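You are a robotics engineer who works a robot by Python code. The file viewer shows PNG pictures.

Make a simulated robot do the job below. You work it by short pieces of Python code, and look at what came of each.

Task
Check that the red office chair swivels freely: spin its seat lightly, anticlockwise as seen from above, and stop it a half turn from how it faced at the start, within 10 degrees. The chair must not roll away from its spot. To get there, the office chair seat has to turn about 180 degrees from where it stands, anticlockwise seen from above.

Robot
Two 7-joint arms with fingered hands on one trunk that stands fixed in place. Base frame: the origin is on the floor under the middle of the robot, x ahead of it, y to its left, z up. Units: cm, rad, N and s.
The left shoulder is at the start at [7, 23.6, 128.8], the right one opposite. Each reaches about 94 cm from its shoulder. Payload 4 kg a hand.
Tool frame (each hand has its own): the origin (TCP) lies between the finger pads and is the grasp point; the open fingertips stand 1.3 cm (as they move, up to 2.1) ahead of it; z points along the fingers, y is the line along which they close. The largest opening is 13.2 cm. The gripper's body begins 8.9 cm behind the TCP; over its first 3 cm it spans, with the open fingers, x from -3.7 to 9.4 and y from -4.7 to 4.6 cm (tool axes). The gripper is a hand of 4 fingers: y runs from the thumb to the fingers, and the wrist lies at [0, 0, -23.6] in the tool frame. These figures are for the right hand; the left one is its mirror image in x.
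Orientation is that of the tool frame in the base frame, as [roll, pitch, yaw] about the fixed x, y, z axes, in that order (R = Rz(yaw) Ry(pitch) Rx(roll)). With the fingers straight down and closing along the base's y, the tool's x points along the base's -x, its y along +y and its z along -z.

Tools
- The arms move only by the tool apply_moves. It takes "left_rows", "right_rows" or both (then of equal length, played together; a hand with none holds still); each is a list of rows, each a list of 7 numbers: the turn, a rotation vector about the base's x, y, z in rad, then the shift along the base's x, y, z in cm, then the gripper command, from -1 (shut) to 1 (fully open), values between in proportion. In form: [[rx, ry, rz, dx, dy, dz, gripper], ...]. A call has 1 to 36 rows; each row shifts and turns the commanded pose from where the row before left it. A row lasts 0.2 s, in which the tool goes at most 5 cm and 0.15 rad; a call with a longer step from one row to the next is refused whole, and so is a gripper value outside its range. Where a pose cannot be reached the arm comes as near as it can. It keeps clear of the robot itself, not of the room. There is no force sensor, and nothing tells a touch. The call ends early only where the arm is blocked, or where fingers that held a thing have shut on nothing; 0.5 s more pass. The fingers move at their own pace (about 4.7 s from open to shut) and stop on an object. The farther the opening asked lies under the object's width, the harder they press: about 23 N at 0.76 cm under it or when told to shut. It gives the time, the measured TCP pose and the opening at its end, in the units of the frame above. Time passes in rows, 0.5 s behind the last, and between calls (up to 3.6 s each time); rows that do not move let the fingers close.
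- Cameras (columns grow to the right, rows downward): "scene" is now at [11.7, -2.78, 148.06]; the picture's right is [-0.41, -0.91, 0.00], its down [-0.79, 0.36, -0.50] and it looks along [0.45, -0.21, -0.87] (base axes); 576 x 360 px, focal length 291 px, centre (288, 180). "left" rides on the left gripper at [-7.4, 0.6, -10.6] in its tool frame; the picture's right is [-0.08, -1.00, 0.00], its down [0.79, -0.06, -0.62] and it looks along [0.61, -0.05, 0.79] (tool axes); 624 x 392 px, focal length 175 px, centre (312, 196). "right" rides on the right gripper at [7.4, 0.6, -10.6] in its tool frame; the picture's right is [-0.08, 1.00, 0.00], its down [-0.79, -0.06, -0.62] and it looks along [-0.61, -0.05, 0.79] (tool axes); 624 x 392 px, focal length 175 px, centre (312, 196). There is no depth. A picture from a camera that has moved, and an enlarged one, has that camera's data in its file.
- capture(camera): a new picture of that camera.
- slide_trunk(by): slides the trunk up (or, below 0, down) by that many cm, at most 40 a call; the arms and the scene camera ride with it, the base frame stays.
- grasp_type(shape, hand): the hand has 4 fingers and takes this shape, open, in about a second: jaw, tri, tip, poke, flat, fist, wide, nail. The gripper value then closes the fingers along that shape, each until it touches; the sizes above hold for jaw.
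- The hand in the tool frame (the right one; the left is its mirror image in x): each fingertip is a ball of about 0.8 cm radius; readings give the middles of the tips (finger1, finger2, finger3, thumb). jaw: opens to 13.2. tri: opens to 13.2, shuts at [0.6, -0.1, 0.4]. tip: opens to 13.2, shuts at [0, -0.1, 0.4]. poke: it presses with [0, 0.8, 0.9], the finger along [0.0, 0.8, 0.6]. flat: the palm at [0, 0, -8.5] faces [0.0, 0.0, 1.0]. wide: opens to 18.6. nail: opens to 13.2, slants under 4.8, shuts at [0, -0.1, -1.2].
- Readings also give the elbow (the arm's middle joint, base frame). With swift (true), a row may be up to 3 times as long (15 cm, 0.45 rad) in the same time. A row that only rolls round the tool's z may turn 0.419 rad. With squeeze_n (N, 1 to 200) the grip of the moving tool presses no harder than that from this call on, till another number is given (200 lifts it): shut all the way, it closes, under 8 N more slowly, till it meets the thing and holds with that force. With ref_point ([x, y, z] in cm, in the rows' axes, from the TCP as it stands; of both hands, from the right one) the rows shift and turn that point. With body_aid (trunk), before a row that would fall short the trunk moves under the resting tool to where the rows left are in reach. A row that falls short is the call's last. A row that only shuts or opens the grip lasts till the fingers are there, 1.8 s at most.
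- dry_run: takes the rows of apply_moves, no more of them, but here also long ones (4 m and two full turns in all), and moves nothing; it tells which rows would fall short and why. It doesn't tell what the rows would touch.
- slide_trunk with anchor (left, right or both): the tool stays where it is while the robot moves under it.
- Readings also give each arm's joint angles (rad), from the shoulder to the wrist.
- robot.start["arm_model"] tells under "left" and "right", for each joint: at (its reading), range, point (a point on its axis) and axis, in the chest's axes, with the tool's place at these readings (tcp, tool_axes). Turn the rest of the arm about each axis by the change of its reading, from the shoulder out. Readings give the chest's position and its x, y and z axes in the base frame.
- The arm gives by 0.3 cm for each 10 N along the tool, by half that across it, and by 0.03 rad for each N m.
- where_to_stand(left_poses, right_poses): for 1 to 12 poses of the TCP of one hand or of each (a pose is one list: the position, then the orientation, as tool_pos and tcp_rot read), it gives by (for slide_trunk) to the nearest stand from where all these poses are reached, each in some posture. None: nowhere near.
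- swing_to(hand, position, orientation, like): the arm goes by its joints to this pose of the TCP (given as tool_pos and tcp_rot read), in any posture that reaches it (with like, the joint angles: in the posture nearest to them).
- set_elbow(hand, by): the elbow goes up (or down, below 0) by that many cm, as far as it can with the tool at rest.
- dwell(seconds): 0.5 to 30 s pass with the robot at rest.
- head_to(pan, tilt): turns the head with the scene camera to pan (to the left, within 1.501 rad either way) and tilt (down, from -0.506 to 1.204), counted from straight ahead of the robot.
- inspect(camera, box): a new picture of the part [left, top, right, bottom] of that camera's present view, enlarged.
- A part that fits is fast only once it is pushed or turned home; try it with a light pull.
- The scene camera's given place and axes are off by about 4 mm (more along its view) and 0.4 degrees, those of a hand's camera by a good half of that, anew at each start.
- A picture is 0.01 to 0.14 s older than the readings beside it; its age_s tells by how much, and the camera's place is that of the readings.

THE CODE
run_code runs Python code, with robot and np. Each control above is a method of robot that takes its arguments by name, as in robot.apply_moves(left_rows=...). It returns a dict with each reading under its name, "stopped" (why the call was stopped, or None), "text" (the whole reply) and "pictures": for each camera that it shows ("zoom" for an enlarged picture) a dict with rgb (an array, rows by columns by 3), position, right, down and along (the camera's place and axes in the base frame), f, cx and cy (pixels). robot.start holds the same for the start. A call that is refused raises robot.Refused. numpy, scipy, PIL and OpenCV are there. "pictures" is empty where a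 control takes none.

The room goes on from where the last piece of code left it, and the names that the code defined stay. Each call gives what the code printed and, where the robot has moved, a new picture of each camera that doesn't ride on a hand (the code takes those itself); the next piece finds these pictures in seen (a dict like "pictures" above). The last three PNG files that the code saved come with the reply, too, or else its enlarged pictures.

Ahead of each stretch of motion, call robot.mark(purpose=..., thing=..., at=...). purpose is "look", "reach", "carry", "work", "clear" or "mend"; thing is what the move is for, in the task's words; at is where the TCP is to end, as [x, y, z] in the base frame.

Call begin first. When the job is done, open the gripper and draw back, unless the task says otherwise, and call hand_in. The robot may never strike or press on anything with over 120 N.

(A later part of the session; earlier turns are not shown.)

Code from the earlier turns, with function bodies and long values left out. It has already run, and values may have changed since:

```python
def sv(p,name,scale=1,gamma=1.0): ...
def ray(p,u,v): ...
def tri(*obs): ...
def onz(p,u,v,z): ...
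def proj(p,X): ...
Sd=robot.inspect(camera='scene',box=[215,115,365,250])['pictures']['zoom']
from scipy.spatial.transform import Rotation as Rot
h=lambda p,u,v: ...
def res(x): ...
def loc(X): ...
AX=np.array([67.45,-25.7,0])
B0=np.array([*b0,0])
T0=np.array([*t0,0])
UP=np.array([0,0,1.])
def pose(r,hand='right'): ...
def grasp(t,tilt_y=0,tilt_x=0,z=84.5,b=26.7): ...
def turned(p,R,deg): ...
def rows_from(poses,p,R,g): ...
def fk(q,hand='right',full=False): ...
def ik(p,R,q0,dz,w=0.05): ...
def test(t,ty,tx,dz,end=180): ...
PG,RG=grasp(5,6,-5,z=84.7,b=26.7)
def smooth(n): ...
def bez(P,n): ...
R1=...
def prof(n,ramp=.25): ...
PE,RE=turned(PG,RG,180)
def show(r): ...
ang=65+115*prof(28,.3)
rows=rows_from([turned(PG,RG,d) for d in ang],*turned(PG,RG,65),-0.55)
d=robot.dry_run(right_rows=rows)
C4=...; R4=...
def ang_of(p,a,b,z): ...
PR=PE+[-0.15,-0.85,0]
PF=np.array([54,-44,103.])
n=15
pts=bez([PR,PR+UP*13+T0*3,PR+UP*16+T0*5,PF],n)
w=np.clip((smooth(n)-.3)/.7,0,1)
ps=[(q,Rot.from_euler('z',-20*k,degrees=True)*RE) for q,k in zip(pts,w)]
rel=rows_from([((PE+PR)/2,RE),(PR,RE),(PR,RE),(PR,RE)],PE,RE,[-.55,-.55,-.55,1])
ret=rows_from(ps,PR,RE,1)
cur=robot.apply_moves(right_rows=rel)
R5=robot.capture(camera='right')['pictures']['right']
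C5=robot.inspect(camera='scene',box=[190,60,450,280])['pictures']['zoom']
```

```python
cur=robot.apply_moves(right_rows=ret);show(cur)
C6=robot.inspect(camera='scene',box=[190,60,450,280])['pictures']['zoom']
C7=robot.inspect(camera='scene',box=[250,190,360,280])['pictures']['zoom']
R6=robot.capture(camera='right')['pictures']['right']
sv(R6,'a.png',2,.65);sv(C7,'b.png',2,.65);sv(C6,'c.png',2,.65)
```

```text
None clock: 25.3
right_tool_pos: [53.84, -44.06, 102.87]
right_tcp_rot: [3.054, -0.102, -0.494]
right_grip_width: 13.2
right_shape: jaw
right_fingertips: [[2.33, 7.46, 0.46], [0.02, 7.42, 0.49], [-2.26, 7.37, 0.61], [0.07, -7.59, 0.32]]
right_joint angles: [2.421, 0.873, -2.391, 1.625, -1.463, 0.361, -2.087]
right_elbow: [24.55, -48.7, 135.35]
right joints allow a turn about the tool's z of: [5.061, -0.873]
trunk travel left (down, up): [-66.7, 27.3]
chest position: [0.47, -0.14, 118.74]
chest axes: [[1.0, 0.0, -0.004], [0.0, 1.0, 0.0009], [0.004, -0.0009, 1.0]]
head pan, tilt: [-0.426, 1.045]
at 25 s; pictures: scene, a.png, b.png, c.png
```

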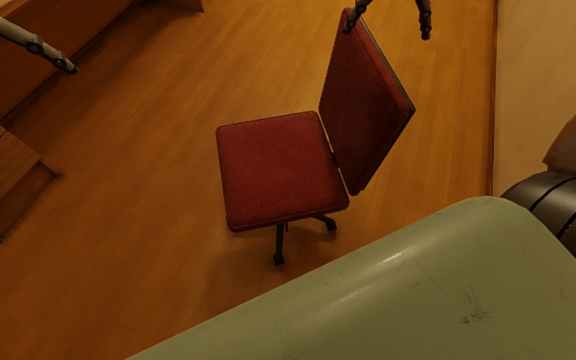

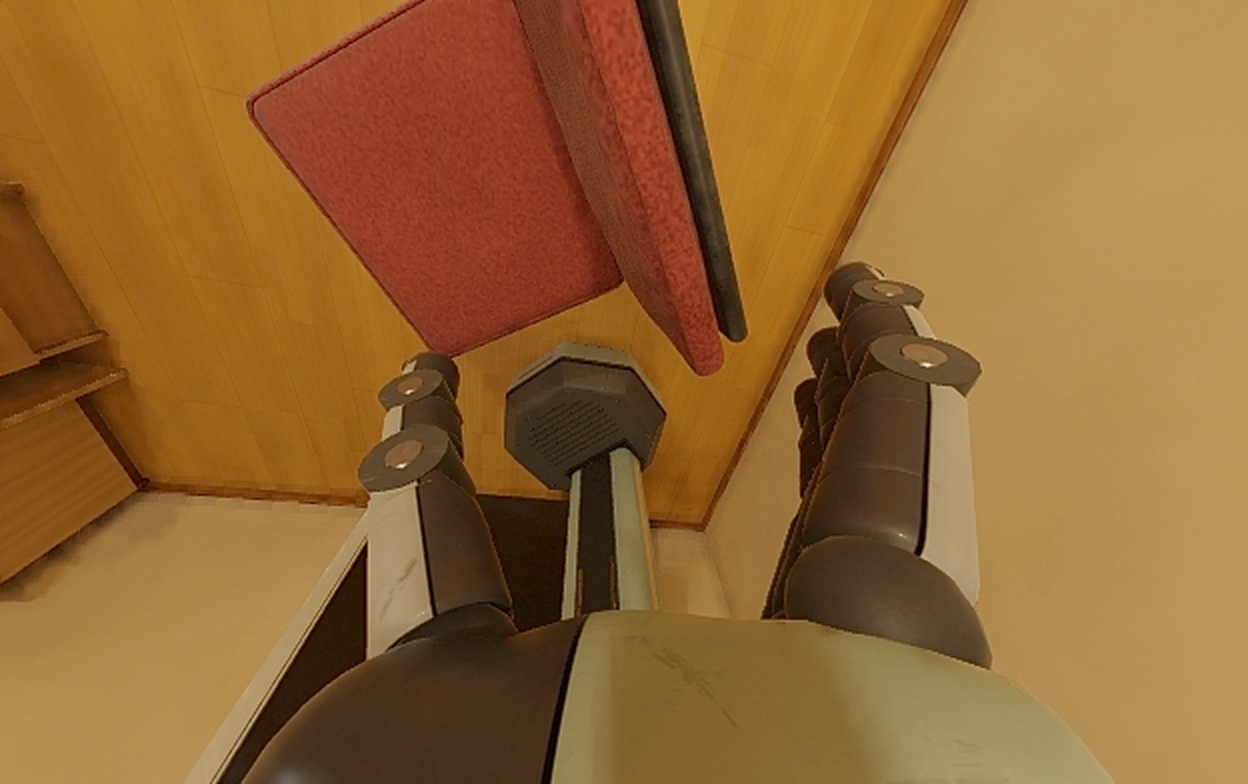

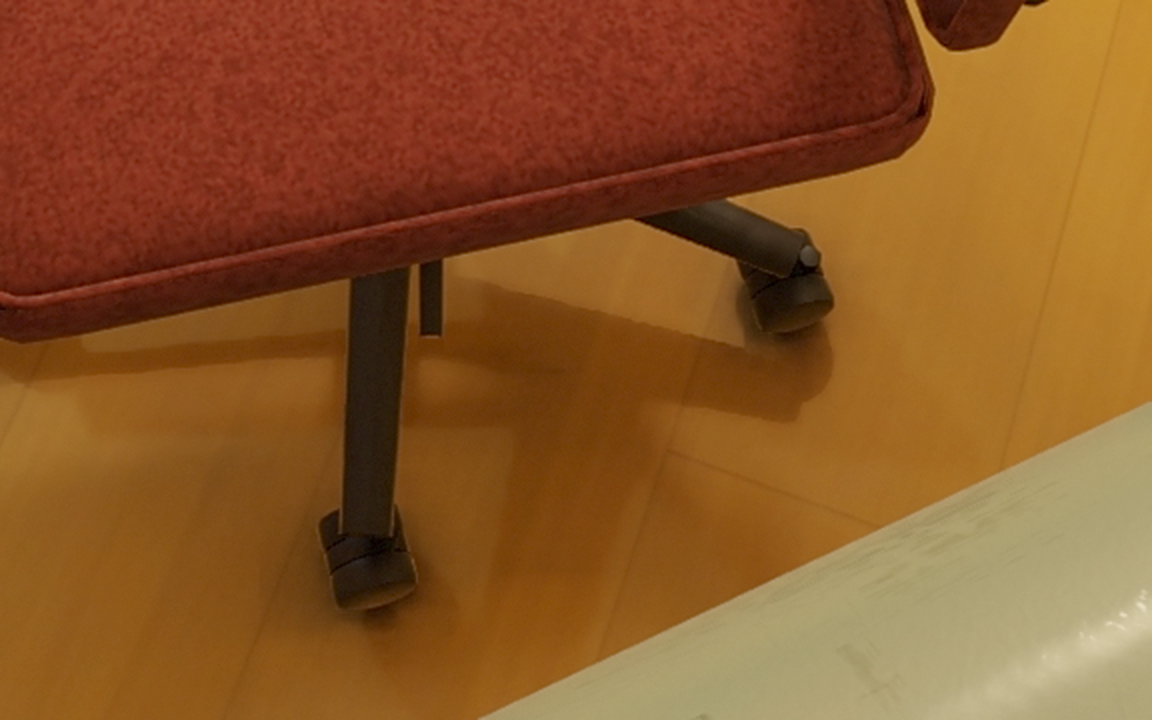

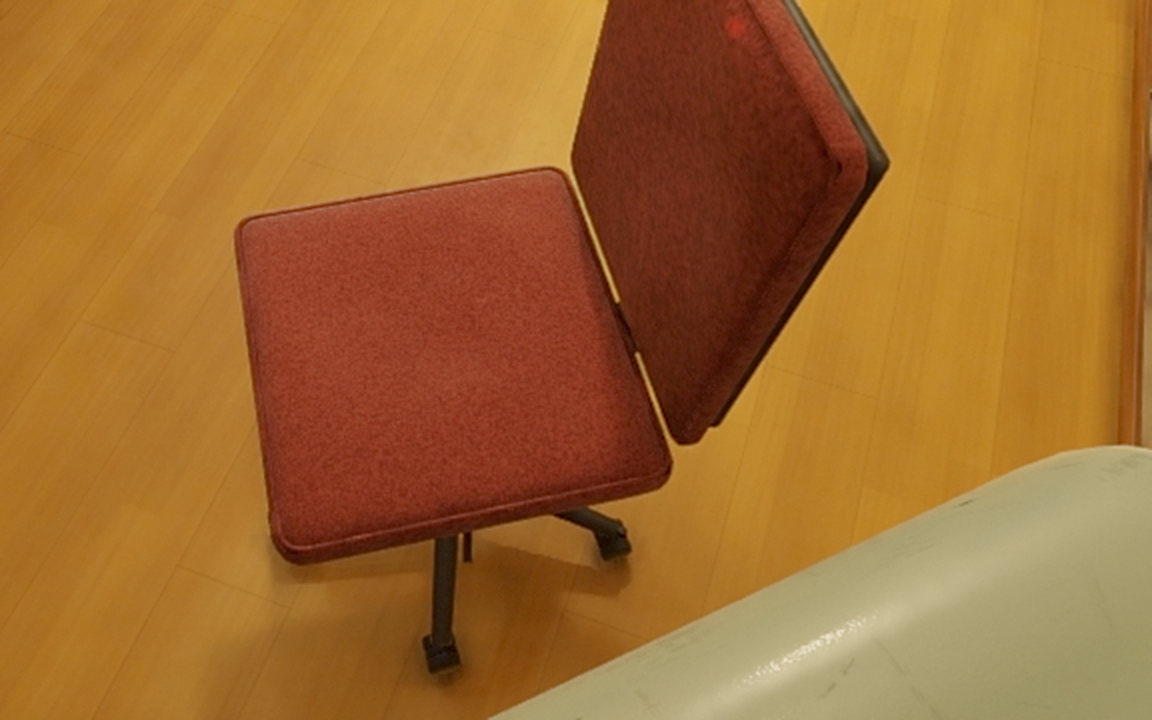

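```python
Za=robot.inspect(camera='scene',box=[335,40,405,100])['pictures']['zoom']
L6=robot.capture(camera='left')['pictures']['left']
Zb=robot.inspect(camera='right',box=[240,0,380,120])['pictures']['zoom']
sv(Za,'a.png',2,.65);sv(Zb,'b.png',2,.65)
o,d=ray(*h(C6,737,27));bb=np.array([np.cos(np.radians(258.5)),np.sin(np.radians(258.5)),0]);print(o+d*(22-(o-AX)@bb)/(d@bb))
```

```text
[ 58.22698896 -46.27426172  89.0852935 ]
at 25 s; pictures: a.png, b.png
```

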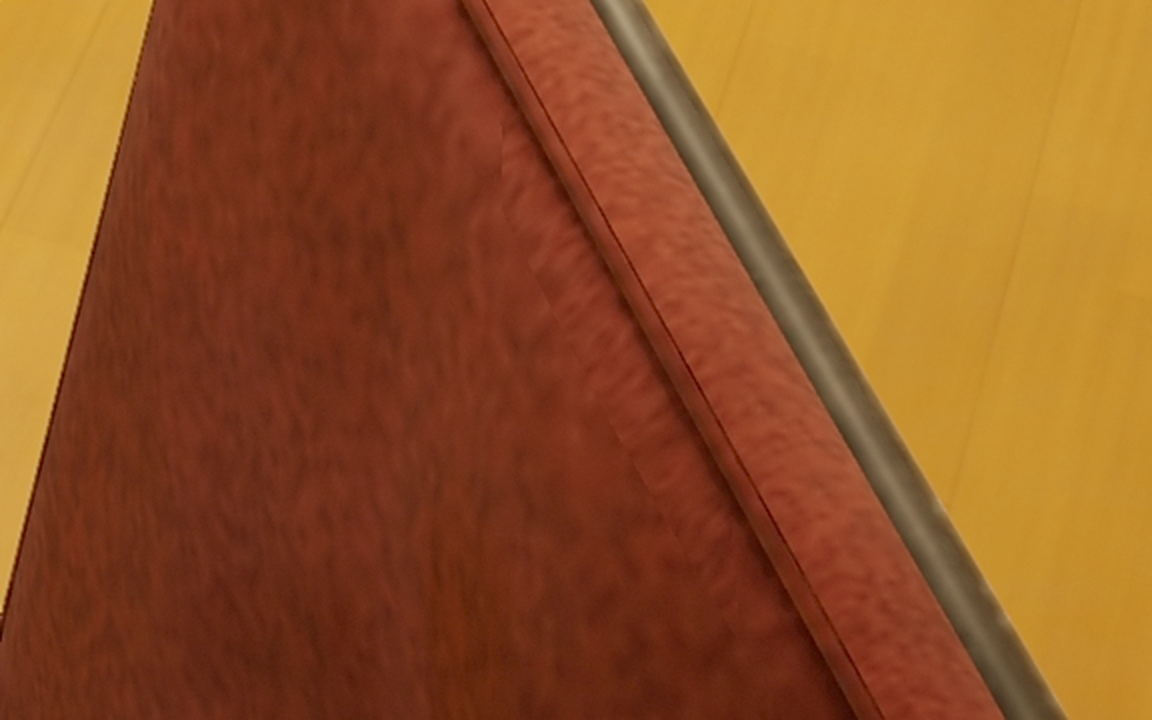

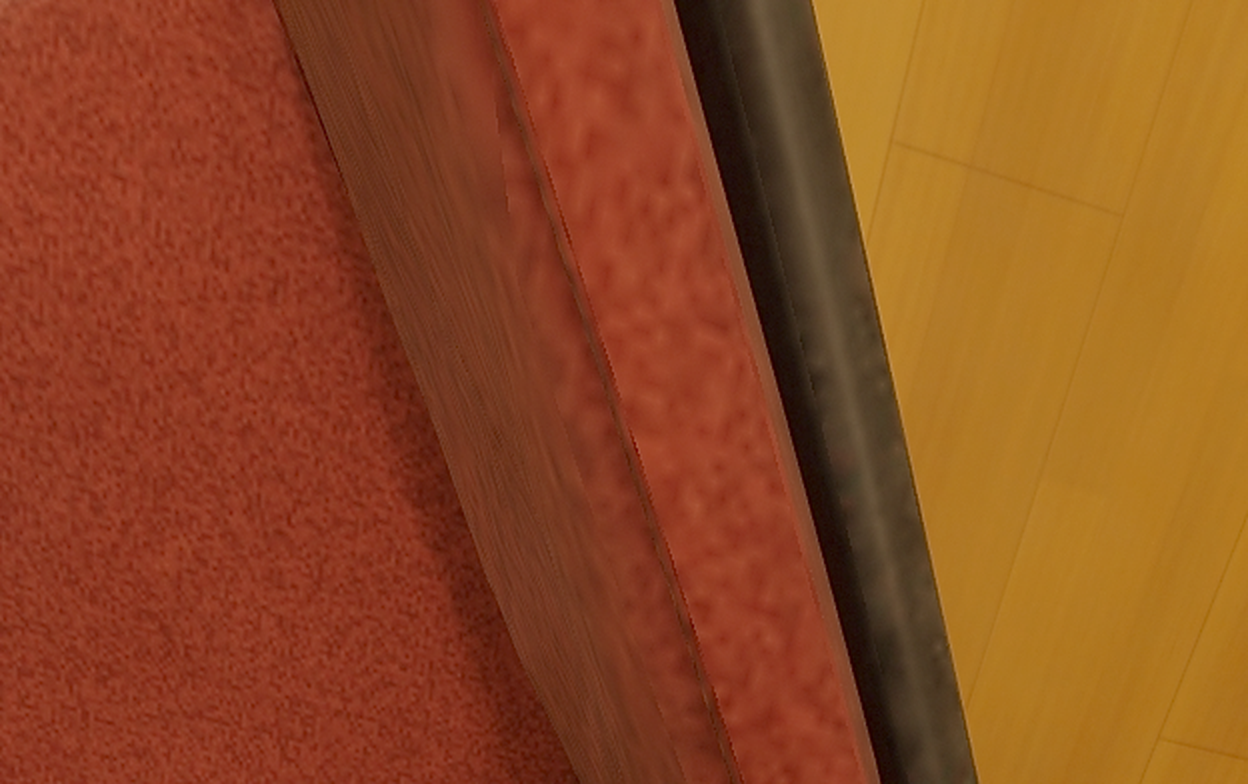

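Request:
hand_in()

```text
Handed in.
```

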